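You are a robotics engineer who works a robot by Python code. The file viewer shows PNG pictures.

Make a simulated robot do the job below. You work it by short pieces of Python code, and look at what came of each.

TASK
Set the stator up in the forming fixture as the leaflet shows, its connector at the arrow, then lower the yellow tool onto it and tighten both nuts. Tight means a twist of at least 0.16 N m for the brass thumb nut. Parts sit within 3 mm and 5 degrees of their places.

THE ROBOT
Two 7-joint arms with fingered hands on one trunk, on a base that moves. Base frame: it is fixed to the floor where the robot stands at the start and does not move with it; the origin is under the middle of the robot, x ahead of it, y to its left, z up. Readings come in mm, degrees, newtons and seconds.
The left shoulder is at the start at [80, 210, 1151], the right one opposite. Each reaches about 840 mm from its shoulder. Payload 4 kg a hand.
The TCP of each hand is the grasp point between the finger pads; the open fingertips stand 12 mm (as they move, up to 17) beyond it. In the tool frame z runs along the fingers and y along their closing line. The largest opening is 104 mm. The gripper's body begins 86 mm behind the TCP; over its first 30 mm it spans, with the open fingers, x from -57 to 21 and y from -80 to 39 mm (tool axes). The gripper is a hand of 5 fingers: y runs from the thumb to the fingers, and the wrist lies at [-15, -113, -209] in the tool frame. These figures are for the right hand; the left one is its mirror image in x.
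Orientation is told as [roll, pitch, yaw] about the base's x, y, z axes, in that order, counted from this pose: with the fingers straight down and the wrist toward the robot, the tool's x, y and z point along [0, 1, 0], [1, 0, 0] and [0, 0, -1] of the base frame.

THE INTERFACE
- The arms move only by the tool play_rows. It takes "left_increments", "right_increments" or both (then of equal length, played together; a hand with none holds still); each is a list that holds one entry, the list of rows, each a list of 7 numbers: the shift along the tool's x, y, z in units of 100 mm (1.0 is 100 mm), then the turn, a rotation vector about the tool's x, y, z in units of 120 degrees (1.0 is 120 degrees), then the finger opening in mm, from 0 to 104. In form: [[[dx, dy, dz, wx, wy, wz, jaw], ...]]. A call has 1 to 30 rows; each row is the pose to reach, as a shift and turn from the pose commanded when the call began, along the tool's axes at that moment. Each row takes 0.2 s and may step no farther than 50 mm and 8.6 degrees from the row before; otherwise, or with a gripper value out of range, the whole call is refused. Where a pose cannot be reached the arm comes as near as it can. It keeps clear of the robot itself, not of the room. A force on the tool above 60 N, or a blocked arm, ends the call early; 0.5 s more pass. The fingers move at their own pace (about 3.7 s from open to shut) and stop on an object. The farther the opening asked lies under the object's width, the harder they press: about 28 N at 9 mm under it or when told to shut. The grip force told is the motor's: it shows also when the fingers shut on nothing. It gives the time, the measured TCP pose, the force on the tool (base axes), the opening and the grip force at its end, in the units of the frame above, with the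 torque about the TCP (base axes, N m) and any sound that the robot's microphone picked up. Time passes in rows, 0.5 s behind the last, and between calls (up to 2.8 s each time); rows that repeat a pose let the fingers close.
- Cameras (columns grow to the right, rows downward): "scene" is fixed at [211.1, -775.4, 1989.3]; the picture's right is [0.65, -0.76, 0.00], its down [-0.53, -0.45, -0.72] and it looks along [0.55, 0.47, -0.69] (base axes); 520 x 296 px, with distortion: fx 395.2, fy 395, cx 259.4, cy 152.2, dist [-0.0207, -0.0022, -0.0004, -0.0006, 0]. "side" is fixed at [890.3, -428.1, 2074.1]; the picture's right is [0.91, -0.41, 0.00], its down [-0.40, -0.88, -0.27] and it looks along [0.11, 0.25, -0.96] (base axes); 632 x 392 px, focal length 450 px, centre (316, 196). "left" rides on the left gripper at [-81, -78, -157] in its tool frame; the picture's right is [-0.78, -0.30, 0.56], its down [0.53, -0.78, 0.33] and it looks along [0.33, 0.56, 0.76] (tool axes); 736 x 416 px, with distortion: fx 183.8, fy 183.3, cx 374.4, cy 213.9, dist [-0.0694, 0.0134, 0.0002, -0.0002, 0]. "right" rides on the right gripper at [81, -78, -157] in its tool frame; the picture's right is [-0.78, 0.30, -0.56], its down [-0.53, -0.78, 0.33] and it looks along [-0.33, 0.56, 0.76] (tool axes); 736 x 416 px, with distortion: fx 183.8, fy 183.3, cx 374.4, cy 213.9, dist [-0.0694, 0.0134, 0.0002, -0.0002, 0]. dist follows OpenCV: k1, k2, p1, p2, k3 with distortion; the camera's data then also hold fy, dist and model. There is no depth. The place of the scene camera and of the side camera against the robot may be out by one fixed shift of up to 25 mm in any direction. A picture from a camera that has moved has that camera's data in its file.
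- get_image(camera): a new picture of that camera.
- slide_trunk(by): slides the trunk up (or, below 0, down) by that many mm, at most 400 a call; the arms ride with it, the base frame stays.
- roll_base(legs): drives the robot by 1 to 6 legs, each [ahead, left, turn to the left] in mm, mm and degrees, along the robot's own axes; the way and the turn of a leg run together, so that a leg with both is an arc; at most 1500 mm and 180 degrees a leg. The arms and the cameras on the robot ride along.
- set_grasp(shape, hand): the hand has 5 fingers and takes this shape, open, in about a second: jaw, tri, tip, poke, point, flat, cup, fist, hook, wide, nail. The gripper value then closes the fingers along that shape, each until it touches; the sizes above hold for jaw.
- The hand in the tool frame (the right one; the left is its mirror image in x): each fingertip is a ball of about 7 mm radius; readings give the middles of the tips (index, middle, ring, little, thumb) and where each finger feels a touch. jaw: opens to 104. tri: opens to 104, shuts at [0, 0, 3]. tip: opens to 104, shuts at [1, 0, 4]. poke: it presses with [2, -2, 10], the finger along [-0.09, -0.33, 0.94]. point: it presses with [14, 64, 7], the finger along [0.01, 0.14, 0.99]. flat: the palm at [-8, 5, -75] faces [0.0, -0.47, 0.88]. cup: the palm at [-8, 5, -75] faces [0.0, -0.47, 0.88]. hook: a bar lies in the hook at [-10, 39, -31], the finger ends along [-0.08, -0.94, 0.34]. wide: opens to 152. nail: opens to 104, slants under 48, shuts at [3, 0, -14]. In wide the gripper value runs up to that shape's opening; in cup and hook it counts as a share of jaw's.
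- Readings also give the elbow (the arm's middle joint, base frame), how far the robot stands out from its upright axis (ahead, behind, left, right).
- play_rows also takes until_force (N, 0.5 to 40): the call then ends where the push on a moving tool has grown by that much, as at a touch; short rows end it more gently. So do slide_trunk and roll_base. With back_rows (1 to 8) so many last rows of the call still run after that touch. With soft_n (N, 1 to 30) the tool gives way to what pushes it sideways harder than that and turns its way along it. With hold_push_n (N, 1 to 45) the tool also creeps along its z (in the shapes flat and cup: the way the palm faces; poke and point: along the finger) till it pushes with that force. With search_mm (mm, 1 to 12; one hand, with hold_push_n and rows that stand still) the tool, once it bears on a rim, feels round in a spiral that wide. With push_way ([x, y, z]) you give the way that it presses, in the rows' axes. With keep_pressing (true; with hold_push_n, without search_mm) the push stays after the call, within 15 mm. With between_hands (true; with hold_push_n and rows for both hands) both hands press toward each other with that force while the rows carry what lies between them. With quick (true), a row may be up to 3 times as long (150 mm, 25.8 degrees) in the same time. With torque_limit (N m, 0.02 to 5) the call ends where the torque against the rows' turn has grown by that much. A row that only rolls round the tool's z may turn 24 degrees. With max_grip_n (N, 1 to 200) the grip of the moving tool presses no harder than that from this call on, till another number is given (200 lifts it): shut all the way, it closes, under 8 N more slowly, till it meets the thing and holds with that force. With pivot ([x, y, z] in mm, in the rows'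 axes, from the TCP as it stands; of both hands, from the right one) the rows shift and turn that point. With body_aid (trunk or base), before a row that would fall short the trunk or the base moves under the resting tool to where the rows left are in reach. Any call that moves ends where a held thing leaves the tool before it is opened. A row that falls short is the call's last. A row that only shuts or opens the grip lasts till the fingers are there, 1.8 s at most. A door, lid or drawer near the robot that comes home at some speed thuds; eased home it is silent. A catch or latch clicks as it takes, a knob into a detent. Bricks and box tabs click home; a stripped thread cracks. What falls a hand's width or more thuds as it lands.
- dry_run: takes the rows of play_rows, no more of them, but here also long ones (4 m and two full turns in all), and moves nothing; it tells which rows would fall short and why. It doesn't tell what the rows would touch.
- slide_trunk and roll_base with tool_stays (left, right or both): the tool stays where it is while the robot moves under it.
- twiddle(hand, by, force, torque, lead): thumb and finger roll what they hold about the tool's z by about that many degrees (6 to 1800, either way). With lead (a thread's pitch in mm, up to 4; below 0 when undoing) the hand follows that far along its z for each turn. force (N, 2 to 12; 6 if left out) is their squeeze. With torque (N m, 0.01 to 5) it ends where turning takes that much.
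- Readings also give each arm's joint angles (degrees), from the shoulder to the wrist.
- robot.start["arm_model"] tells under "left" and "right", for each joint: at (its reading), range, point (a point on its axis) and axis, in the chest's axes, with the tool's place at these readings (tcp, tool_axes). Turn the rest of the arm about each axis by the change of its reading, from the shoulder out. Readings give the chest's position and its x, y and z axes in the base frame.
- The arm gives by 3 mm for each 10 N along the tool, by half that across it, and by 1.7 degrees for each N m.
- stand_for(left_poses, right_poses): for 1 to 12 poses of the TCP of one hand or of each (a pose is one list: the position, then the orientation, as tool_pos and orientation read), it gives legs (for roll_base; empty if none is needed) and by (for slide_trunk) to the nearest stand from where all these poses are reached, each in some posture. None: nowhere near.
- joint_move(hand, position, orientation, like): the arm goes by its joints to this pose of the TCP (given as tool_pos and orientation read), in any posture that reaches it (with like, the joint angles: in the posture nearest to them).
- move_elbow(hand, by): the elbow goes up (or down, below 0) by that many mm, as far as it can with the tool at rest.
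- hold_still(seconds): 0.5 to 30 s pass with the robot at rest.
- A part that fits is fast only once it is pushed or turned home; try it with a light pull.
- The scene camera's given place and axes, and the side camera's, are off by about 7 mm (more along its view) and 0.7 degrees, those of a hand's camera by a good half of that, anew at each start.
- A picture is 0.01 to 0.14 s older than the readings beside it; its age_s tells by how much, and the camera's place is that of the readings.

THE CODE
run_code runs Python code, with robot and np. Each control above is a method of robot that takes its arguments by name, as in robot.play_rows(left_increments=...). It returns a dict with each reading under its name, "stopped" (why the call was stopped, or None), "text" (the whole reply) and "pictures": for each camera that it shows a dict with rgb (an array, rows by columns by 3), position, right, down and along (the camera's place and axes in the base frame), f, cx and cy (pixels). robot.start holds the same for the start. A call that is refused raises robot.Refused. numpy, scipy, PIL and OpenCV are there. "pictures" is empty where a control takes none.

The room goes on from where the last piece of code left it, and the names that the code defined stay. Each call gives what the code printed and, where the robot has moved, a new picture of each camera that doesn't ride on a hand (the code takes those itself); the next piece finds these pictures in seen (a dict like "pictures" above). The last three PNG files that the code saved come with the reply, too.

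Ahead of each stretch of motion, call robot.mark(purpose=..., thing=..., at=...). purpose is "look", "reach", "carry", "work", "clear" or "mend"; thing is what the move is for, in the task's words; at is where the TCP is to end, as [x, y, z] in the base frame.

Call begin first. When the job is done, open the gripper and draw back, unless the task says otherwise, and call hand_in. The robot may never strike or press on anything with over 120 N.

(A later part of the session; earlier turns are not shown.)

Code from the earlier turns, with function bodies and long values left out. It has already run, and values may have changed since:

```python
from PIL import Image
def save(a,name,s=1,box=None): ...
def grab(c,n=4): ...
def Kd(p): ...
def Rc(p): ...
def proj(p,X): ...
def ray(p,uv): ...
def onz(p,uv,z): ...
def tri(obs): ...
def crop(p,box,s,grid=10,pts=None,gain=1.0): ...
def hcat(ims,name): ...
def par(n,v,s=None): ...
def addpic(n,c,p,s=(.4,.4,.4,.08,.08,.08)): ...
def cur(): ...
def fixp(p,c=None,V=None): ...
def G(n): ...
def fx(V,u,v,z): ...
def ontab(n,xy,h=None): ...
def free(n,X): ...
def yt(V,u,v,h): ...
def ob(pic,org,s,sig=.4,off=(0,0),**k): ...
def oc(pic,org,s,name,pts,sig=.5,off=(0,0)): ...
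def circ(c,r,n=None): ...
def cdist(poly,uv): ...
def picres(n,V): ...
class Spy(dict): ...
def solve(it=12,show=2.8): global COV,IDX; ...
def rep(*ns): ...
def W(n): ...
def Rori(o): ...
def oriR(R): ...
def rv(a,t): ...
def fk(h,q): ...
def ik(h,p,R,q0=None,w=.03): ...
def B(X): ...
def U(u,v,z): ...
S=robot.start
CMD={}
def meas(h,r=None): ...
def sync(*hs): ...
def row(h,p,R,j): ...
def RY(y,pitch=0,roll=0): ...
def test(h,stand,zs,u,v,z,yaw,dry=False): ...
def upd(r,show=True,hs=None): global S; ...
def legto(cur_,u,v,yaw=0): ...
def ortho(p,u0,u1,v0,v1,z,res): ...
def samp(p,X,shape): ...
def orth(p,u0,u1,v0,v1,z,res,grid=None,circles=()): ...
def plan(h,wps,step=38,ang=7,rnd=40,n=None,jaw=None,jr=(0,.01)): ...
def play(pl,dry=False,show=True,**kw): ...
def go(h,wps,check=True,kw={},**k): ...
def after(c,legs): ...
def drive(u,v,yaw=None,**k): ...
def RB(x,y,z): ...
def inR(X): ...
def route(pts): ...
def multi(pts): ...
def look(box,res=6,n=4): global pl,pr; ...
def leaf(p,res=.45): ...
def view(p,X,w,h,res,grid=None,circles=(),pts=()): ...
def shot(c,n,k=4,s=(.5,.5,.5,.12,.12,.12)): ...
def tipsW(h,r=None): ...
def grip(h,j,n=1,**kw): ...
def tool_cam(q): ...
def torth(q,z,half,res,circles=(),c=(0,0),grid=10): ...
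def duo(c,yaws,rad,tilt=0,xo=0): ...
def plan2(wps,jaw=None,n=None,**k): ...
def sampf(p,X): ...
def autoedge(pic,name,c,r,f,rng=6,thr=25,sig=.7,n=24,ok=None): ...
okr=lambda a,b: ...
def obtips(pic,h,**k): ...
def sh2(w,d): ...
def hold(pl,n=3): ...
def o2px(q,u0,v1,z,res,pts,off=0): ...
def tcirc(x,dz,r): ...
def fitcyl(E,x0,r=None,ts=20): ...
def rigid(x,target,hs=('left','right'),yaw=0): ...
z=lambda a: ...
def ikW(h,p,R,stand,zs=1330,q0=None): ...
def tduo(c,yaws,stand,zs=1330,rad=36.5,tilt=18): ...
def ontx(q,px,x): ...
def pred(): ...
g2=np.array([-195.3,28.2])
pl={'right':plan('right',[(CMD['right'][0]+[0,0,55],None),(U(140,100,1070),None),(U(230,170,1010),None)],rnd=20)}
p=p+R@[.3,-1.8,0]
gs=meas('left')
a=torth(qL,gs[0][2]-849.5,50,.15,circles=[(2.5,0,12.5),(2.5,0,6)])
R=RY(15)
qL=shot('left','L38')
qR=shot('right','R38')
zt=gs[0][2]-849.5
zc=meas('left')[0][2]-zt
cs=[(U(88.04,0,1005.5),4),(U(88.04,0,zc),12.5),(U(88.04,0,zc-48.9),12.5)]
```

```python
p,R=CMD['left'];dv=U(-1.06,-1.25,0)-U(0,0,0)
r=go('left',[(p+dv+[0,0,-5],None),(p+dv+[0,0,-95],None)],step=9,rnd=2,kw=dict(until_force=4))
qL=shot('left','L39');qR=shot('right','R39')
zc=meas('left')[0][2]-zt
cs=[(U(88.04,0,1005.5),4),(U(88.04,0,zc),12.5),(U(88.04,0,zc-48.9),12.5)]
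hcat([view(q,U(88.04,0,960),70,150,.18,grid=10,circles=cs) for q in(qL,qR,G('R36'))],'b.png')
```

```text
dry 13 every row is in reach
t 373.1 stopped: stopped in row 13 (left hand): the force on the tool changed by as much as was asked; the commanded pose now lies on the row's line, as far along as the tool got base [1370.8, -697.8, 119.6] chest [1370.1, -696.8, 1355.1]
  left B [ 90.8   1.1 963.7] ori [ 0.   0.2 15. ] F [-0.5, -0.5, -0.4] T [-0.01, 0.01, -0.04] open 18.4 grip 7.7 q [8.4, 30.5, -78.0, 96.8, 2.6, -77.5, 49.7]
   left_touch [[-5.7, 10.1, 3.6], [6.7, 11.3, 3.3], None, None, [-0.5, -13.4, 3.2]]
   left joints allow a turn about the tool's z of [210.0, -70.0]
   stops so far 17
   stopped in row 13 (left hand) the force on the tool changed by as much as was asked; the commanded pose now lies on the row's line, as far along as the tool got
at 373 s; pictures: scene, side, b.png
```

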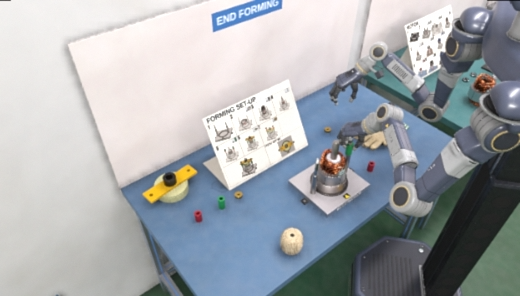

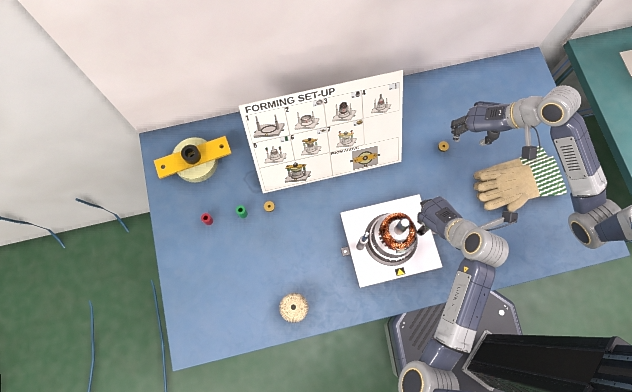

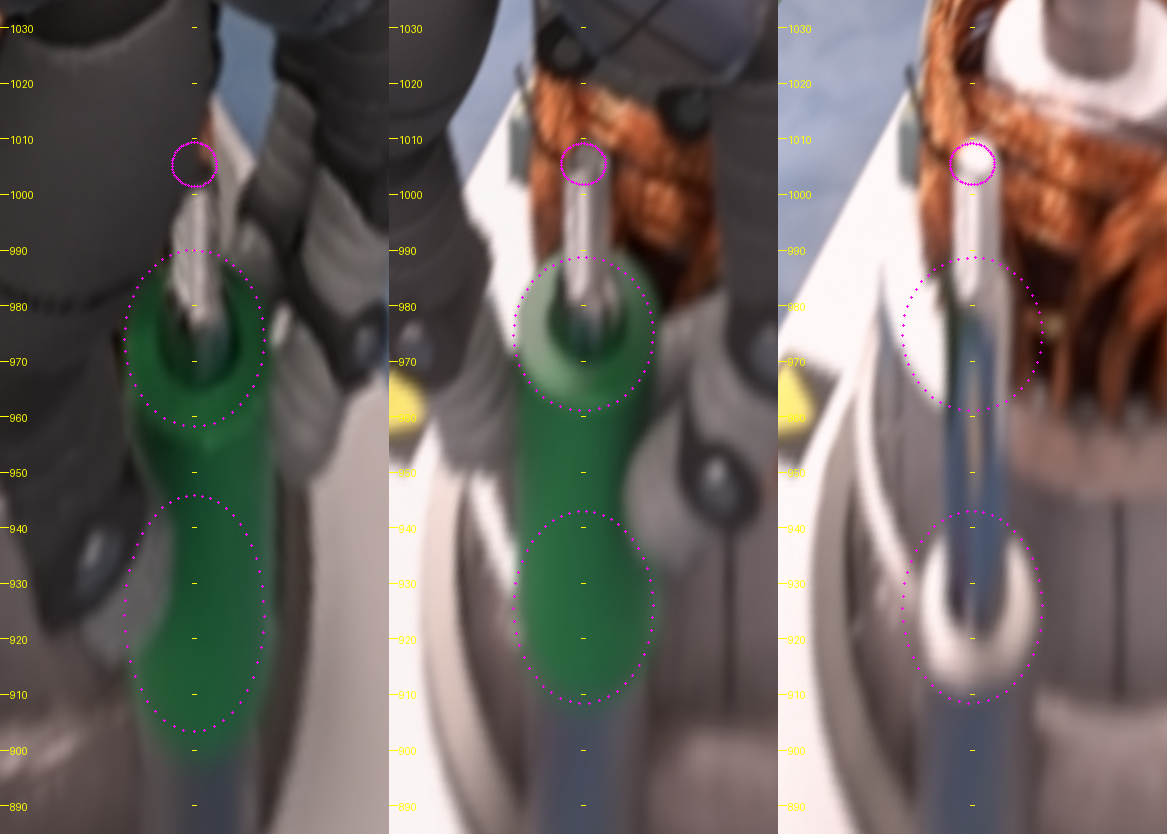

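```python
def t1(h,c,yaw,stand,zs):
    q,e,el,wr=ikW(h,U(*c),RY(yaw),stand,zs,None);print(' ',h[0],c,yaw,'err %.1f'%e,q.round(),'elb',el.round())
for stand,zs in[((-230,-290),1320),((-260,-280),1354)]:
    print(stand,zs)
    for a in[((-388,175,838),-15),((-88,0,1053),-30),((-88,0,963),-30),((-493,365,862),-38),((0,0,1100),-45),((0,0,1005),-45),((-310,176,810),-20),((-88,0,1010),-45)]: t1('left',*a,stand,zs)
    for a in[((235,235,810),0),((88,0,1010),30),((88,0,1010),60)]: t1('right',*a,stand,zs)
```

```text
(-230, -290) 1320
  l (-388, 175, 838) -15 err 0.0 [-12.  -0.  10.  91.   9. -55. -16.] elb [-442. -230. 1020.]
  l (-88, 0, 1053) -30 err 0.0 [ -64.   24.   -4.  110.  -21. -103.   28.] elb [-346. -161. 1039.]
  l (-88, 0, 963) -30 err 0.0 [-48.  13. -22. 103. -18. -87.  37.] elb [-408. -168. 1024.]
  l (-493, 365, 862) -38 err 0.0 [ 17.  49.  -6.  30.  38. -59. -64.] elb [-505.   -5. 1108.]
  l (0, 0, 1100) -45 err 0.1 [-29.  60. -60.  95.  26. -97.  52.] elb [-335.   22. 1160.]
  l (0, 0, 1005) -45 err 0.0 [-37.  36. -44.  91.   3. -87.  38.] elb [-354.  -70. 1068.]
  l (-310, 176, 810) -20 err 0.0 [ -4.   3. -13.  84.   4. -49.  -5.] elb [-446. -215. 1020.]
  l (-88, 0, 1010) -45 err 0.0 [-42.  18. -23. 109.  -6. -91.  20.] elb [-398. -149. 1029.]
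  r (235, 235, 810) 0 err 0.0 [ 38.  29.   3.  51.  27. -54. -52.] elb [  57. -107. 1049.]
  r (88, 0, 1010) 30 err 4.3 [ 107.    3.  -52.  125.   44. -115.  -60.] elb [ -21. -225. 1020.]
  r (88, 0, 1010) 60 err 1.2 [ 107.   24.  -65.  115.   68. -115.  -68.] elb [  84. -259. 1043.]
(-260, -280) 1354
  l (-388, 175, 838) -15 err 0.0 [-13.  -2.   4.  86.   5. -48.  -9.] elb [-476. -228. 1055.]
  l (-88, 0, 1053) -30 err 0.0 [-60.  24. -14. 102. -19. -97.  37.] elb [-385. -143. 1072.]
  l (-88, 0, 963) -30 err 0.0 [-48.  16. -28.  94. -19. -82.  45.] elb [-431. -149. 1060.]
  l (-493, 365, 862) -38 err 0.0 [ 14.  45.  -8.  30.  39. -54. -64.] elb [-523.   -6. 1130.]
  l (0, 0, 1100) -45 err 0.1 [-37.  53. -54.  88.  16. -93.  48.] elb [-345.   -5. 1163.]
  l (0, 0, 1005) -45 err 0.0 [-39.  38. -50.  82.   4. -80.  45.] elb [-373.  -53. 1111.]
  l (-310, 176, 810) -20 err 0.0 [ -8.   3. -14.  77.  -1. -43.   3.] elb [-476. -202. 1053.]
  l (-88, 0, 1010) -45 err 0.0 [-42.  18. -29. 102.  -7. -84.  26.] elb [-428. -136. 1064.]
  r (235, 235, 810) 0 err 0.0 [ 39.  33.  11.  39.  28. -50. -63.] elb [  40.  -80. 1094.]
  r (88, 0, 1010) 30 err 0.1 [  40.    1.   22.  119.   41. -115.  -73.] elb [ -66. -205. 1054.]
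  r (88, 0, 1010) 60 err 9.6 [ 107.   22.  -62.  106.   63. -115.  -79.] elb [  45. -246. 1074.]
at 373 s; pictures: none, as the robot has not moved
```

```python
robot.mark(purpose='clear',thing='green spacer',at=list(U(90,0,1080)))
p,R=CMD['left'];play({'left':[(p,R,46)]},show=False);sync();print(S['left_opening'],S.get('left_touch'))
go('left',[(CMD['left'][0]+[0,0,115],None)],jaw=50)
print(inR(S['left_elbow']),inR(S['right_elbow']))
g1=B(W('g1'))[:2]
robot.mark(purpose='reach',thing='second green spacer',at=list(U(*g1,838)))
drive(-250,-280,0);upd(S)
qL=shot('left','L40');qR=shot('right','R40')
hcat([Image.fromarray(q['rgb'].astype(np.uint8)) for q in(qL,qR)],'c.png')
```

```text
45.9 None
dry 6 every row is in reach
t 376.3 stopped: None base [1370.8, -697.8, 119.6] chest [1370.4, -696.7, 1355.5]
  left B [  92.     0.7 1079. ] ori [ 0.   0.1 15. ] F [0.5, -0.4, 0.9] T [0.0, 0.01, -0.01] open 49.3 grip 0.1 q [-1.0, 43.7, -65.4, 106.5, 14.3, -96.8, 49.8]
   left joints allow a turn about the tool's z of [220.0, -30.0]
   stops so far 17
[ 279.8  224.3 1132.8] [  85.2 -274.6 1060.5]
leg [254.3 470.6 -40.2] t 379.6 None at [-256.3 -287.3   78.6] [868.2, -532.3, 1355.5]
t 379.6 stopped: None base [867.6, -534.0, 78.6] chest [868.2, -532.3, 1355.5]
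  left B [-155.9   98.6 1079.6] ori [  0.    0.2 -26. ] F [0.4, -0.6, 0.8] T [0.0, 0.02, 0.0] open 49.3 grip 0.1 q [-1.0, 43.6, -65.5, 106.5, 14.2, -96.7, 49.8]
  right B [  59.3  137.  1011.5] ori [ 0.   0.1 18.8] F [-0.6, -0.5, 0.4] T [-0.02, 0.04, 0.02] open 47.6 grip 0.0 q [69.3, 14.3, -43.0, 108.6, 34.3, -89.3, -35.6]
   stops so far 17
at 380 s; pictures: scene, side, c.png
```

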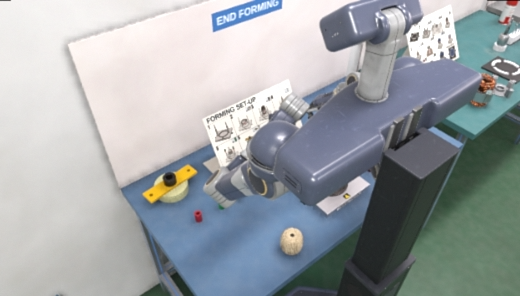

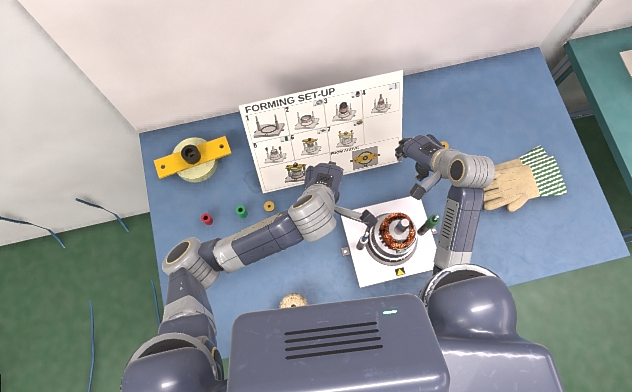

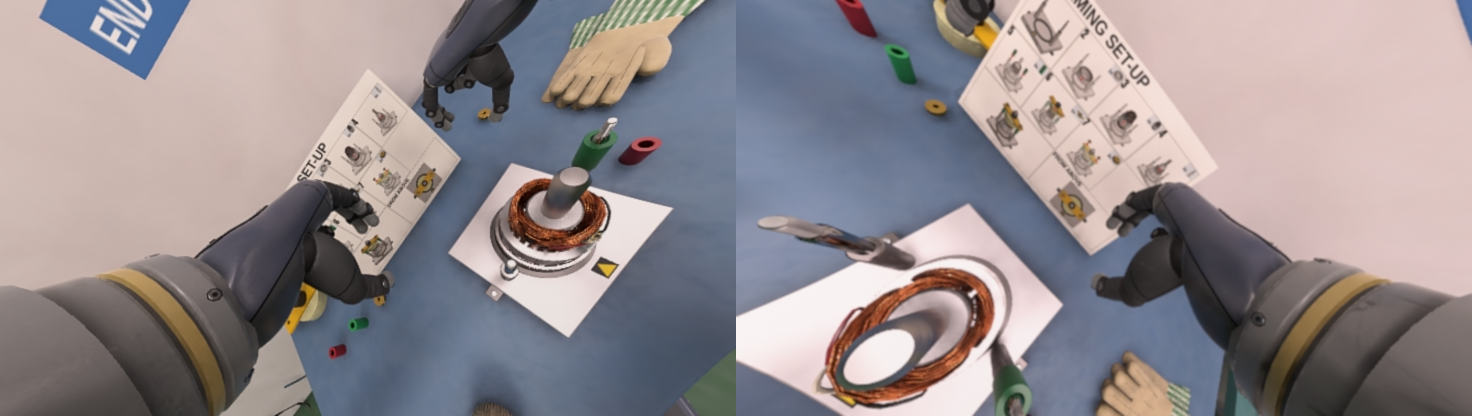

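```python
R=RY(-15)
pl={'left':plan('left',[(U(*g1,950)-2*R[:,0],R),(U(*g1,878)-2*R[:,0],R)],rnd=50)}
pl['right']=plan('right',[(U(215,150,1080),RY(52))],n=len(pl['left']))
if play(pl,dry=True): play(pl)
print(B(CMD['left'][0]),B(S['right_elbow']),B(S['left_elbow']))
qL=shot('left','L41');qR=shot('right','R41')
hcat([Image.fromarray(q['rgb'].astype(np.uint8)) for q in(qL,qR)],'a.png')
n1=B(W('nut1'))[:2]
hcat([orth(qL,g1[0]-40,g1[0]+40,g1[1]-50,g1[1]+30,849.5,.15,grid=10,circles=[(*g1,12.5),(*g1,6)]),orth(qL,n1[0]-40,n1[0]+40,n1[1]-50,n1[1]+30,813.4,.15,grid=10,circles=[(*n1,15),(*n1,4)])],'c.png')
```

```text
dry 12 every row is in reach
t 382.5 stopped: None base [867.5, -533.9, 78.6] chest [867.1, -531.8, 1354.3]
  left B [-387.7  173.6  876.1] ori [ -0.2   0.1 -15. ] F [0.2, 0.0, -0.5] T [0.0, -0.02, 0.01] open 49.2 grip 0.0 q [78.0, 18.3, -102.0, 93.2, 10.6, -52.9, 12.6]
  right B [ 215.1  151.2 1079.8] ori [ 0.   0.  52.2] F [0.0, -0.1, -0.1] T [-0.04, -0.01, 0.0] open 47.6 grip 0.1 q [67.8, 52.0, -33.4, 68.8, 66.9, -106.3, -73.3]
   left joints allow a turn about the tool's z of [190.0, -80.0]
   right joints allow a turn about the tool's z of [270.0, -100.0]
   stops so far 17
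[-386.2  174.2  878. ] [ 169.7 -137.7 1155.6] [-566.5 -202.1 1069.6]
at 382 s; pictures: scene, side, a.png, c.png
```

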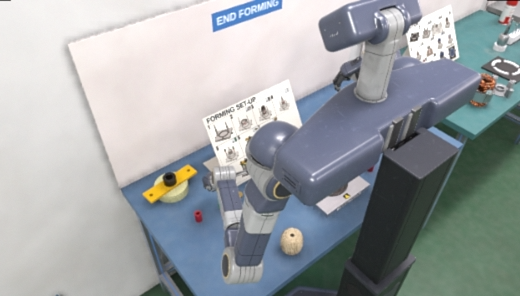

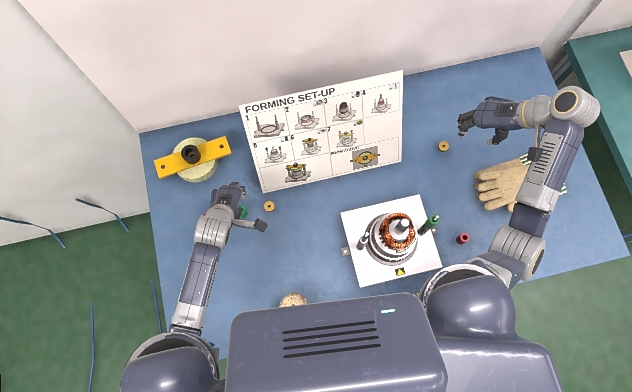

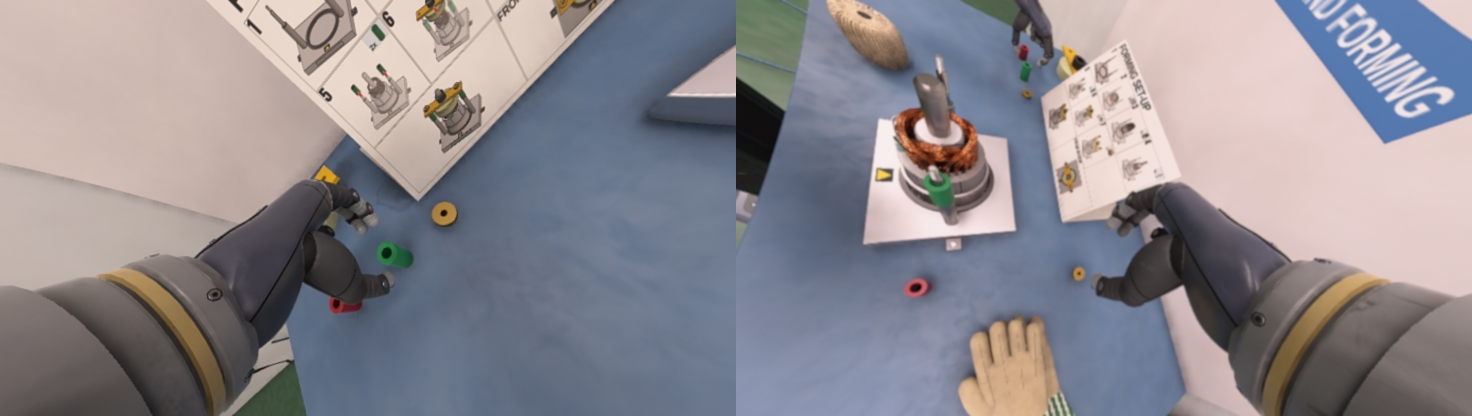

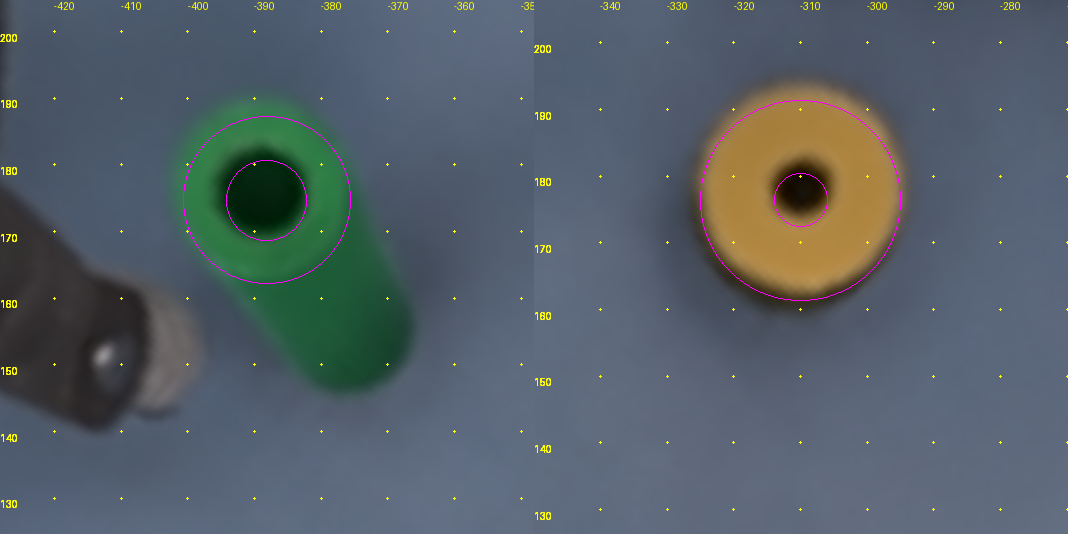

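```python
sync();g1=np.array([-388.6,175.6]);R=RY(-15);p=U(*g1,837.5)-1.8*R[:,0]
pl={'left':plan('left',[(p,R)],step=16)+[(p,R,16)]*2}
play(pl);print(S.get('left_touch'))
qL=shot('left','L42');gs=meas('left');zt=gs[0][2]-849.5
a=torth(qL,zt,50,.15,circles=[(2,0,12.5),(2,0,6)])
robot.mark(purpose='carry',thing='second green spacer',at=list(U(-88,0,963)))
R=RY(-25)
if S['left_finger_force']>5:
    go('left',[(U(*g1,910),None),(U(-190,40,1056),RY(-22)),(U(-88.04,0,1053)-R@[1.6,1,0],R)],rnd=50)
qL=shot('left','L43');qR=shot('right','R43')
hcat([a,torth(qL,zt,50,.15,circles=[(2,0,12.5),(2,0,6)])],'a.png')
zc=meas('left')[0][2]-zt
cs=[(U(-88.04,0,1005.5),4),(U(-88.04,0,zc),12.5),(U(-88.04,0,zc-48.9),12.5)]
hcat([view(q,U(-88.04,0,1010),70,150,.18,grid=10,circles=cs) for q in(qL,qR)],'b.png')
print(B(qL['position']),B(qR['position']))
```

```text
t 385.4 stopped: None base [867.5, -533.9, 78.6] chest [867.0, -531.9, 1354.4]
  left B [-386.3  177.1  839.5] ori [  0.2   0.  -15. ] F [-0.4, 0.1, -0.8] T [0.0, -0.02, 0.01] open 19.2 grip 9.8 q [76.4, 16.6, -101.5, 85.7, 8.7, -46.1, 12.5]
   left_mean force [-0.06, 0.35, 0.22]
   left_touch [[-5.2, 11.6, 3.0], [9.4, 13.1, 3.9], None, None, [1.3, -10.5, 1.6]]
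   right_mean force [-0.03, 0.27, -0.22]
   left joints allow a turn about the tool's z of [180.0, -80.0]
   stops so far 17
[[-5.2, 11.6, 3.0], [9.4, 13.1, 3.9], None, None, [1.3, -10.5, 1.6]]
dry 15 every row is in reach
t 388.9 stopped: None base [867.5, -533.9, 78.6] chest [869.4, -532.1, 1355.2]
  left B [ -85.1   -1.6 1054.4] ori [  0.1  -0.1 -25.2] F [-0.3, 0.2, -0.5] T [0.01, -0.02, 0.0] open 19.8 grip 11.6 q [66.2, -35.7, -122.7, 102.0, -45.9, -83.1, 17.4]
   left_touch [[-5.0, 11.1, 3.6], [7.6, 12.6, 3.1], None, None, [1.5, -11.1, 3.1]]
   left joints allow a turn about the tool's z of [100.0, 0.0]
   stops so far 17
[ -42.2 -105.8 1209.4] [ 224.8   38.7 1236.5]
at 389 s; pictures: scene, side, a.png, b.png
```

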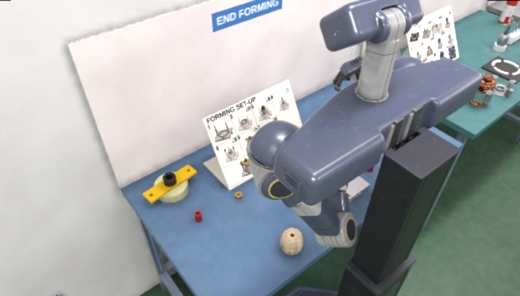

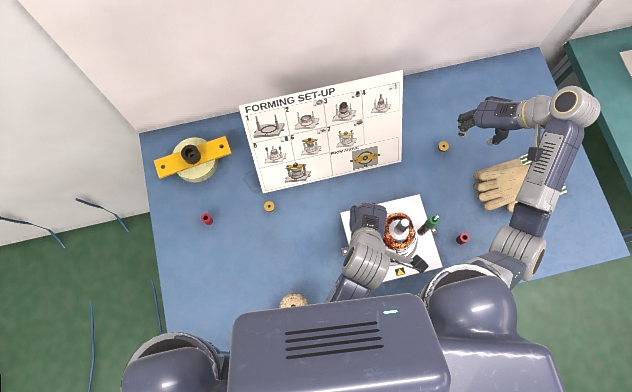

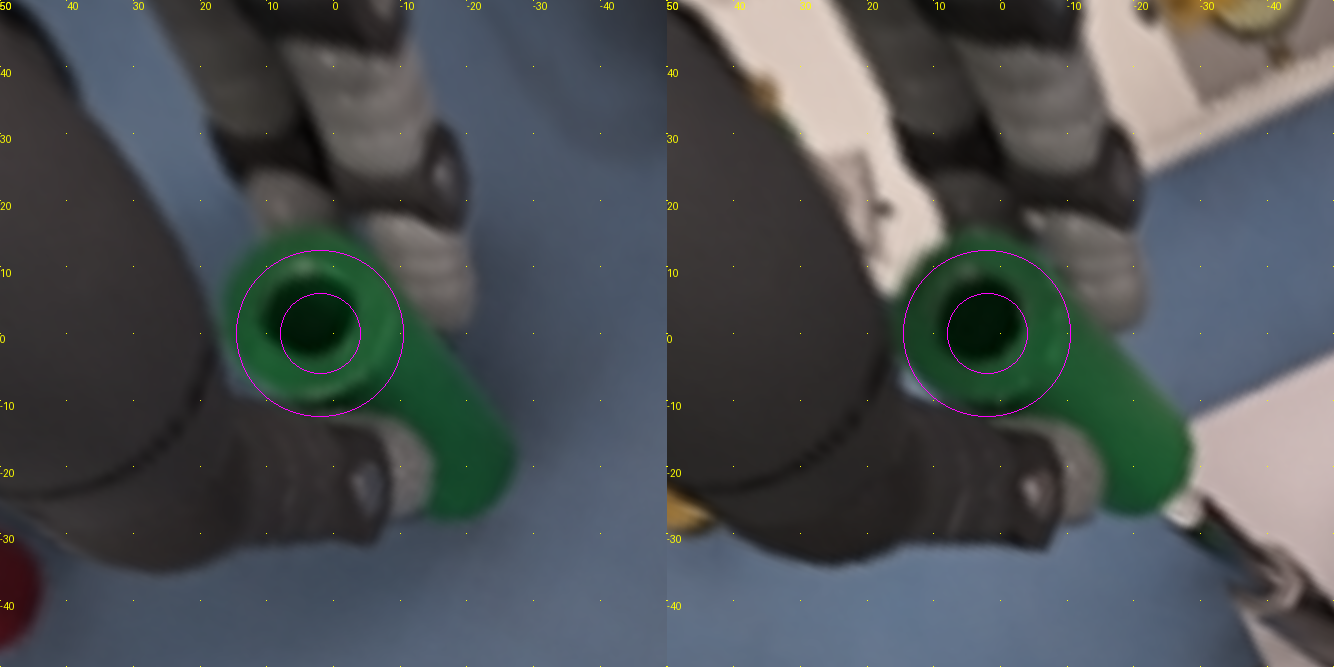

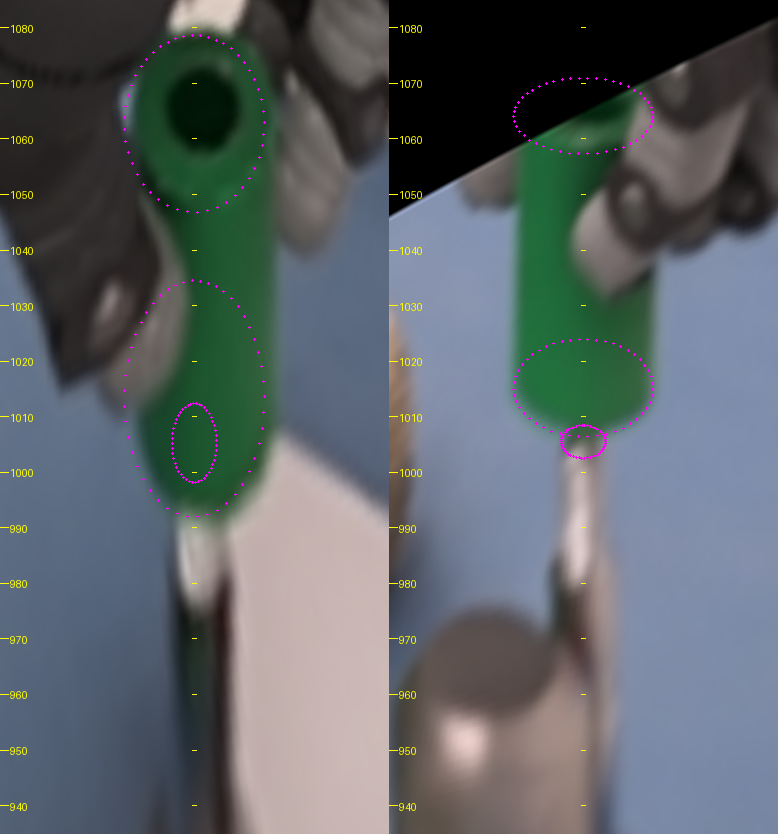

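```python
print(B(S['left_elbow']))
sync();p,R=CMD['left'];dv=U(-.5,-.2,0)-U(0,0,0)
r=go('left',[(p+dv+[0,0,-5],None),(p+dv+[0,0,-93],None)],step=9,rnd=2,kw=dict(until_force=4))
print(B(S['left_elbow']))
qL=shot('left','L44');qR=shot('right','R44')
zc=meas('left')[0][2]-zt;print(zc)
cs=[(U(-88.04,0,1005.5),4),(U(-88.04,0,zc),12.5),(U(-88.04,0,zc-48.9),12.5)]
hcat([view(q,U(-88.04,0,960),70,150,.18,grid=10,circles=cs) for q in(qL,qR)],'b.png')
```

```text
[-323.3 -287.2 1107.8]
dry 13 every row is in reach
t 393.4 stopped: stopped in row 13 (left hand): the force on the tool changed by as much as was asked; the commanded pose now lies on the row's line, as far along as the tool got base [867.5, -533.9, 78.6] chest [867.9, -533.4, 1353.4]
  left B [-85.5  -1.4 964.3] ori [ -0.1  -0.2 -25.3] F [0.8, -2.3, 1.3] T [0.0, 0.03, -0.02] open 19.8 grip 16.3 q [60.9, -25.4, -116.4, 94.0, -40.2, -71.4, 27.7]
   left_touch [[-3.6, 11.6, 2.9], [7.7, 12.1, 2.6], None, None, [1.4, -11.5, 1.8]]
   left joints allow a turn about the tool's z of [170.0, -10.0]
   stops so far 17
   stopped in row 13 (left hand) the force on the tool changed by as much as was asked; the commanded pose now lies on the row's line, as far along as the tool got
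[-372.9 -278.9 1078. ]
974.3
at 393 s; pictures: scene, side, b.png
```

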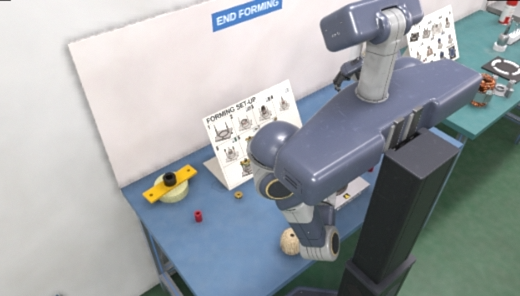

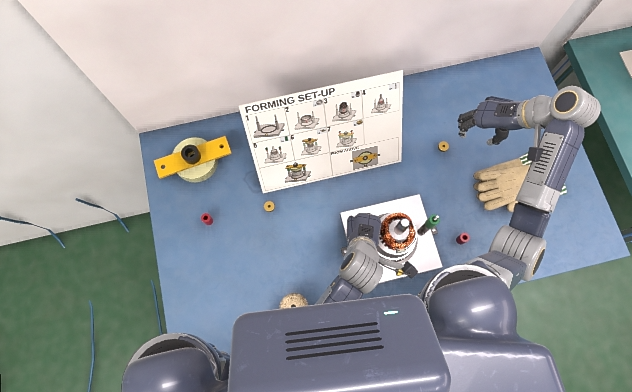

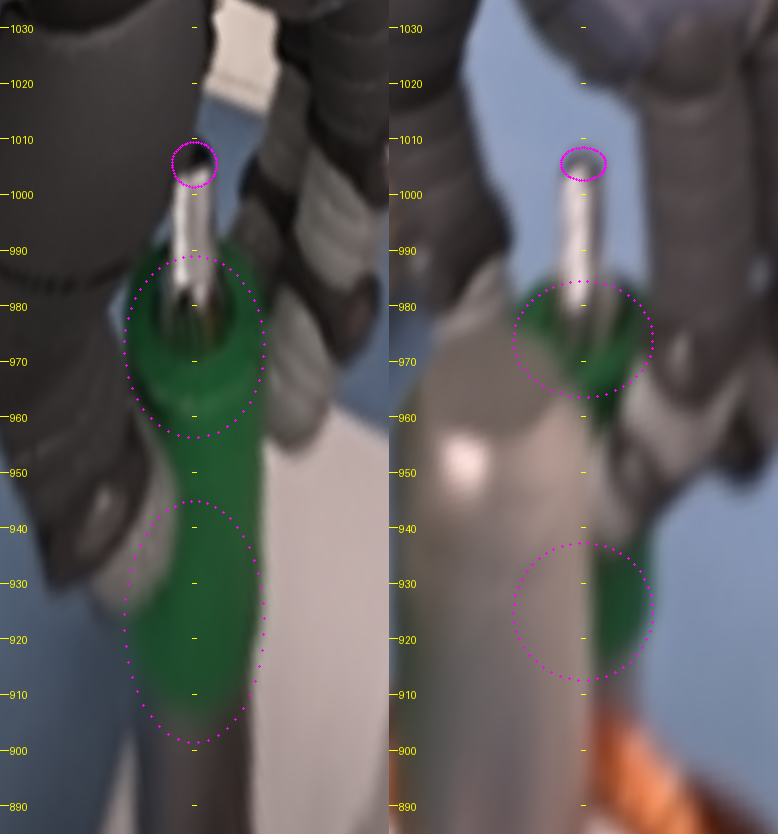

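```python
robot.mark(purpose='clear',thing='second green spacer',at=list(U(-86,0,1040)))
p,R=CMD['left'];play({'left':[(p,R,46)]},show=False);sync();print(S['left_opening'],S.get('left_touch'))
kn=B(W('knob'));R=RY(-38)
robot.mark(purpose='reach',thing='yellow tool',at=list(U(*kn[:2],862)))
go('left',[(CMD['left'][0]+[0,0,85],None),(U(-420,130,1010),RY(-33)),(U(*kn[:2],950),R),(U(*kn[:2],912),R)],jaw=66,jr=(.3,.6),rnd=25)
print(B(CMD['left'][0]),B(S['left_elbow']))
qL=shot('left','L45');qR=shot('right','R45')
hcat([Image.fromarray(q['rgb'].astype(np.uint8)) for q in(qL,qR)],'a.png')
hL,hR=B(W('hL')),B(W('hR'))
hcat([orth(qL,kn[0]-50,kn[0]+50,kn[1]-60,kn[1]+40,876,.17,grid=10,circles=[(*kn[:2],21),(*kn[:2],13.5)]),orth(qL,kn[0]-125,kn[0]+125,kn[1]-90,kn[1]+80,845,.3,grid=20,circles=[(*kn[:2],21),(*hL[:2],6),(*hR[:2],6)])],'c.png')
```

```text
46.4 None
dry 22 every row is in reach
t 400.0 stopped: None base [867.5, -533.9, 78.6] chest [867.5, -532.0, 1355.7]
  left B [-496.2  358.9  911.4] ori [  0.    0.1 -37.6] F [-0.5, -0.1, -0.1] T [-0.01, 0.02, 0.0] open 62.6 grip 0.1 q [33.4, 51.5, -58.0, 42.6, 68.5, -50.8, -46.2]
   left joints allow a turn about the tool's z of [30.0, -120.0]
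   stops so far 17
[-493.1  364.9  912. ] [-606.5  -21.3 1158.8]
at 400 s; pictures: scene, side, a.png, c.png
```

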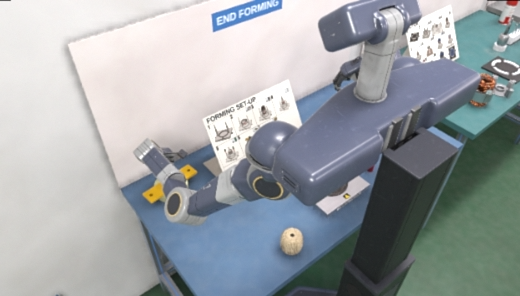

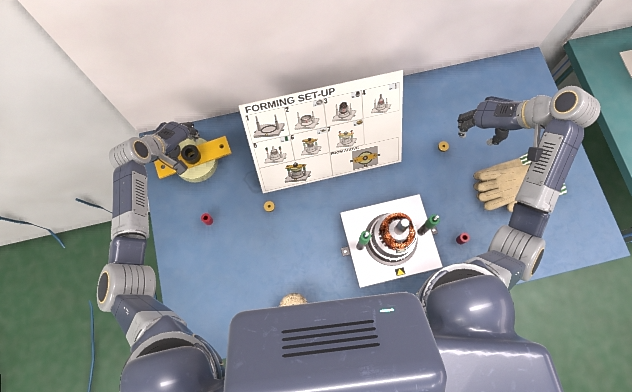

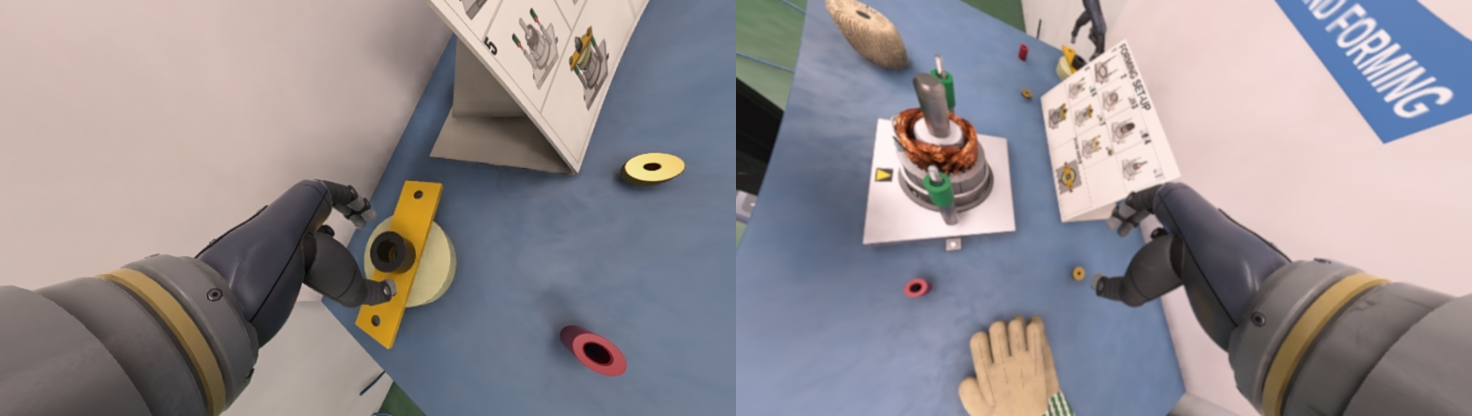

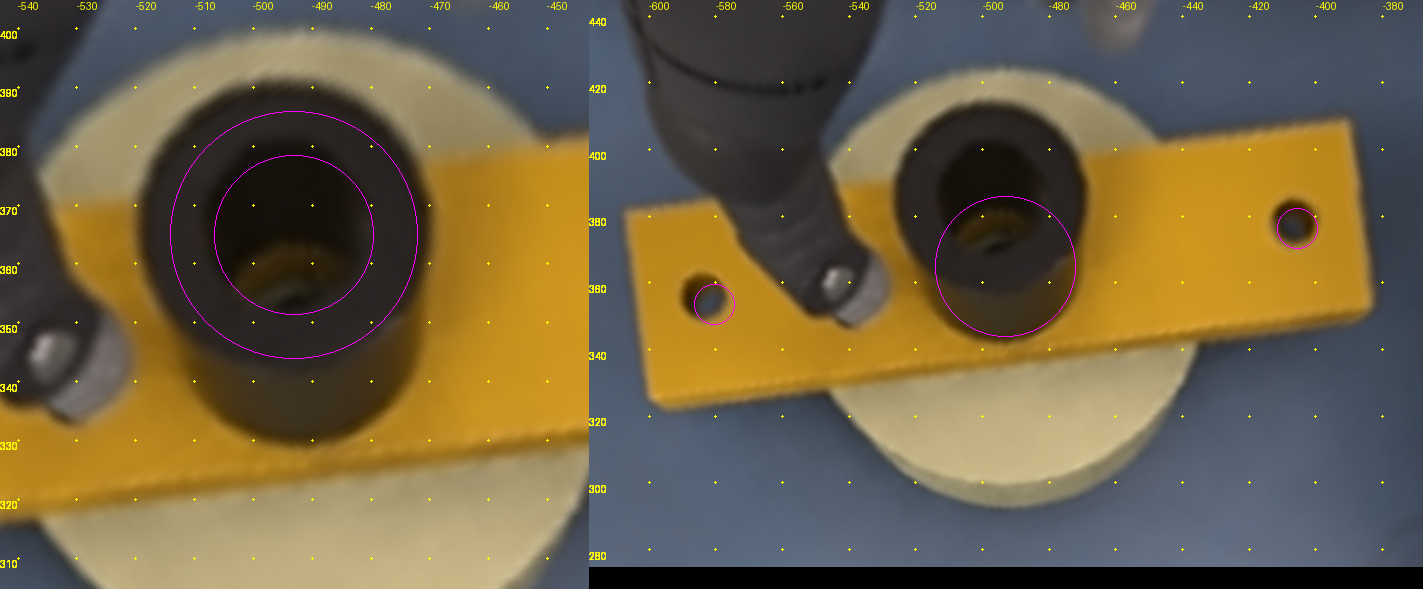

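```python
sync();kn=np.array([-494.6,365.4]);R=RY(-37.6);p=U(*kn,862)-R@[.8,0,0]
r=go('left',[(p+[0,0,36],R),(p,R)],step=15,rnd=6,jaw=72,kw=dict(until_force=6))
qL=shot('left','L46');zb=meas('left')[0][2]-847.8
a=torth(qL,zb-29.7,60,.2,circles=[(0,0,24.8),(0,0,13.7)])
if not r['stopped']:
    grip('left',30,2);print(S.get('left_touch'))
qL=shot('left','L47');gt=meas('left');zb=gt[0][2]-847.8
hcat([a,torth(qL,zb-29.7,60,.2,circles=[(0,0,24.8),(0,0,13.7)])],'a.png')
robot.mark(purpose='carry',thing='yellow tool',at=list(U(0,0,1005)))
if S['left_finger_force']>20:
    r=play(hold({'left':plan('left',[(CMD['left'][0]+[0,0,20],None)],step=6)},1));print(S.get('left_touch'),S['left_fingertips'])
q2=shot('left','L48')
cs=[(-62.25,62.25,6.7),(62.25,-62.25,6.7),(0,0,24.8)]
hcat([torth(q,zb,110,.33,circles=cs,grid=20) for q in(qL,q2)],'b.png')
```

```text
dry 6 every row is in reach
t 403.2 stopped: None base [867.5, -533.9, 78.6] chest [867.6, -531.9, 1355.7]
  left B [-494.5  368.7  862.2] ori [  0.1   0.1 -38. ] F [0.1, -0.4, 0.2] T [0.02, -0.01, 0.02] open 69.2 grip 0.1 q [24.7, 52.3, -52.4, 25.7, 75.2, -45.3, -59.3]
   left joints allow a turn about the tool's z of [10.0, -110.0]
   stops so far 17
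t 404.8 stopped: None base [867.5, -533.9, 78.6] chest [867.5, -531.6, 1355.7]
  left B [-493.2  368.7  862.3] ori [  0.1   0.1 -37.8] F [-0.4, 0.1, 0.5] T [0.02, -0.04, 0.08] open 37.6 grip 25.6 q [24.8, 52.3, -52.4, 25.8, 75.1, -45.2, -59.2]
   left_mean force [-0.47, -0.2, 0.11]
   left_touch [[-9.5, 22.5, 4.1], [7.4, 22.0, 3.4], None, None, [-0.5, -24.7, 2.7]]
   right_mean force [0.13, 0.02, -0.13]
   left joints allow a turn about the tool's z of [10.0, -110.0]
   stops so far 17
[[-8.3, 27.1, 4.3], [9.4, 25.8, 2.8], [24.9, -6.9, -62.2], [36.2, -7.8, -67.6], [-0.2, -28.8, 2.8]]
[[-9.5, 22.5, 4.1], [7.4, 22.0, 3.4], None, None, [-0.5, -24.7, 2.7]]
t 406.4 stopped: None base [867.5, -533.9, 78.6] chest [867.3, -529.7, 1354.7]
  left B [-491.4  369.4  881.8] ori [  0.1   0.1 -38.1] F [0.2, 0.0, -5.7] T [0.03, -0.02, 0.02] open 37.0 grip 21.7 q [28.1, 52.7, -57.1, 32.1, 74.3, -46.8, -53.5]
   left_touch [[-8.3, 23.3, 4.4], [6.5, 22.3, 2.8], None, None, [-1.0, -25.3, 2.9]]
   left joints allow a turn about the tool's z of [20.0, -110.0]
   stops so far 17
[[-8.3, 23.3, 4.4], [6.5, 22.3, 2.8], None, None, [-1.0, -25.3, 2.9]] [[-8.1, 26.8, 4.4], [8.6, 26.3, 2.9], [24.7, -4.2, -66.3], [37.0, -3.9, -70.2], [0.6, -29.9, 2.7]]
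at 406 s; pictures: scene, side, a.png, b.png
```

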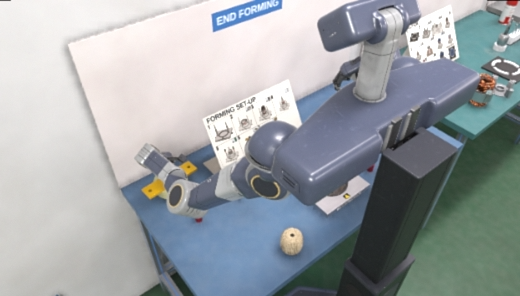

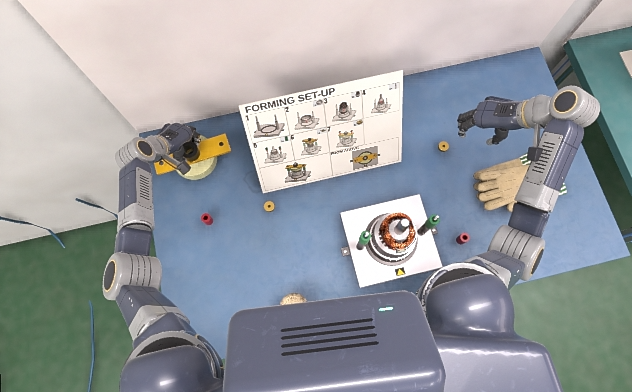

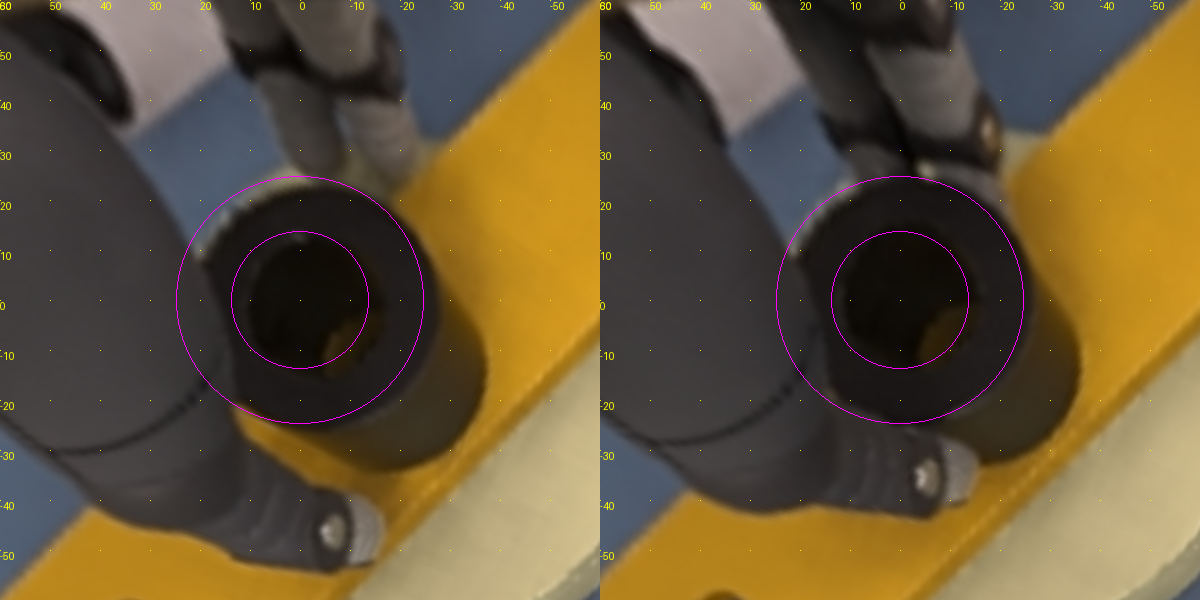

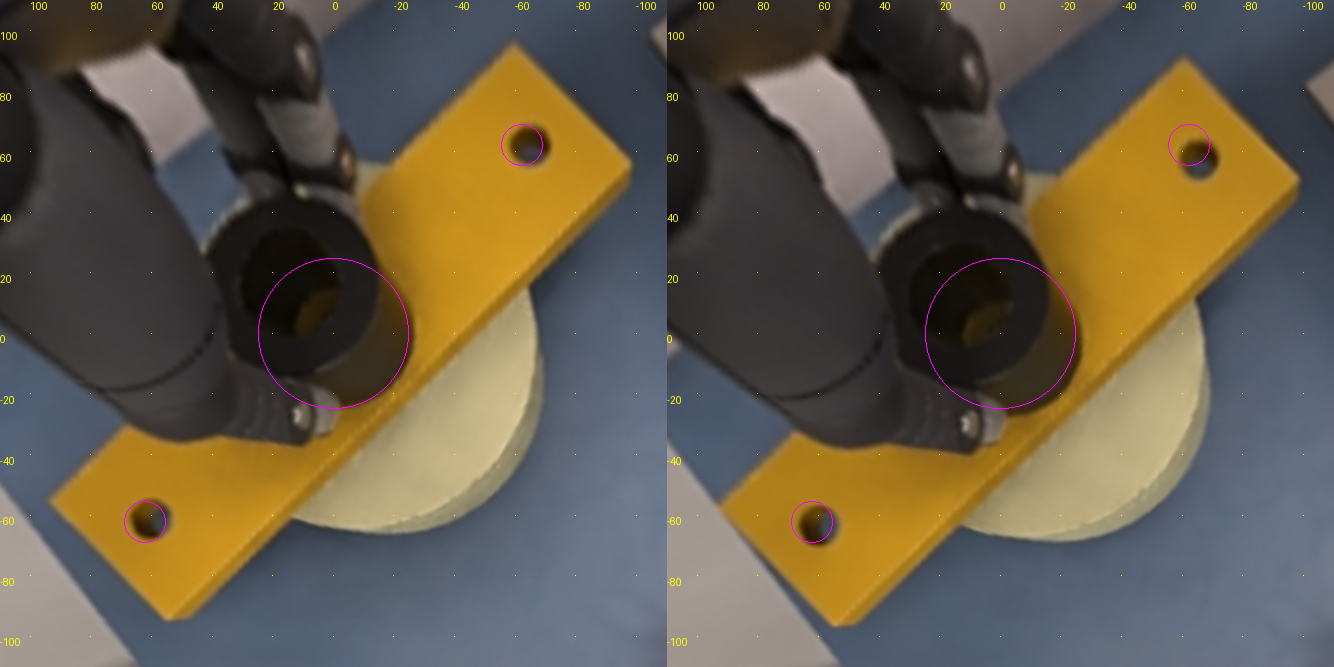

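```python
R=RY(-44.5)
go('left',[(U(-490,310,980),None),(U(-440,120,1080),RY(-41)),(U(-200,20,1112),RY(-43)),(U(0,0,1108)-R@[-2.5,-2.5,0],R)],step=32,rnd=70)
print(B(CMD['left'][0]),B(S['left_elbow']))
qL=shot('left','L49');qR=shot('right','R49');qS=shot('side','S49')
hcat([Image.fromarray(q['rgb'].astype(np.uint8)) for q in(qL,qR)],'a.png')
zc=meas('left')[0][2]-zb;print(zc)
cs=[(-88.04,0,6.7),(88.04,0,6.7),(0,0,24.8)]
ims=[orth(q,-130,130,-70,50,zc,.25,grid=20,circles=cs) for q in(qL,qR)]
o=Image.new('RGB',(ims[0].width,ims[0].height*2));o.paste(ims[0],(0,0));o.paste(ims[1],(0,ims[0].height));o.save('b.png')
```

```text
dry 27 every row is in reach
t 412.3 stopped: None base [867.5, -533.9, 78.6] chest [870.1, -531.6, 1355.3]
  left B [   0.2    5.  1107.9] ori [  0.2  -0.3 -44.8] F [0.2, 0.0, -5.8] T [0.01, 0.02, 0.02] open 37.5 grip 23.0 q [-30.3, 59.6, -63.6, 89.0, 24.2, -91.7, 54.2]
   left_touch [[-7.4, 23.4, 4.2], [7.1, 22.3, 4.6], None, None, [-0.2, -25.1, 3.1]]
   left joints allow a turn about the tool's z of [150.0, -30.0]
   stops so far 17
[  -0.     3.5 1108. ] [-351.2   23.  1195.6]
1093.4
at 412 s; pictures: scene, side, a.png, b.png
```

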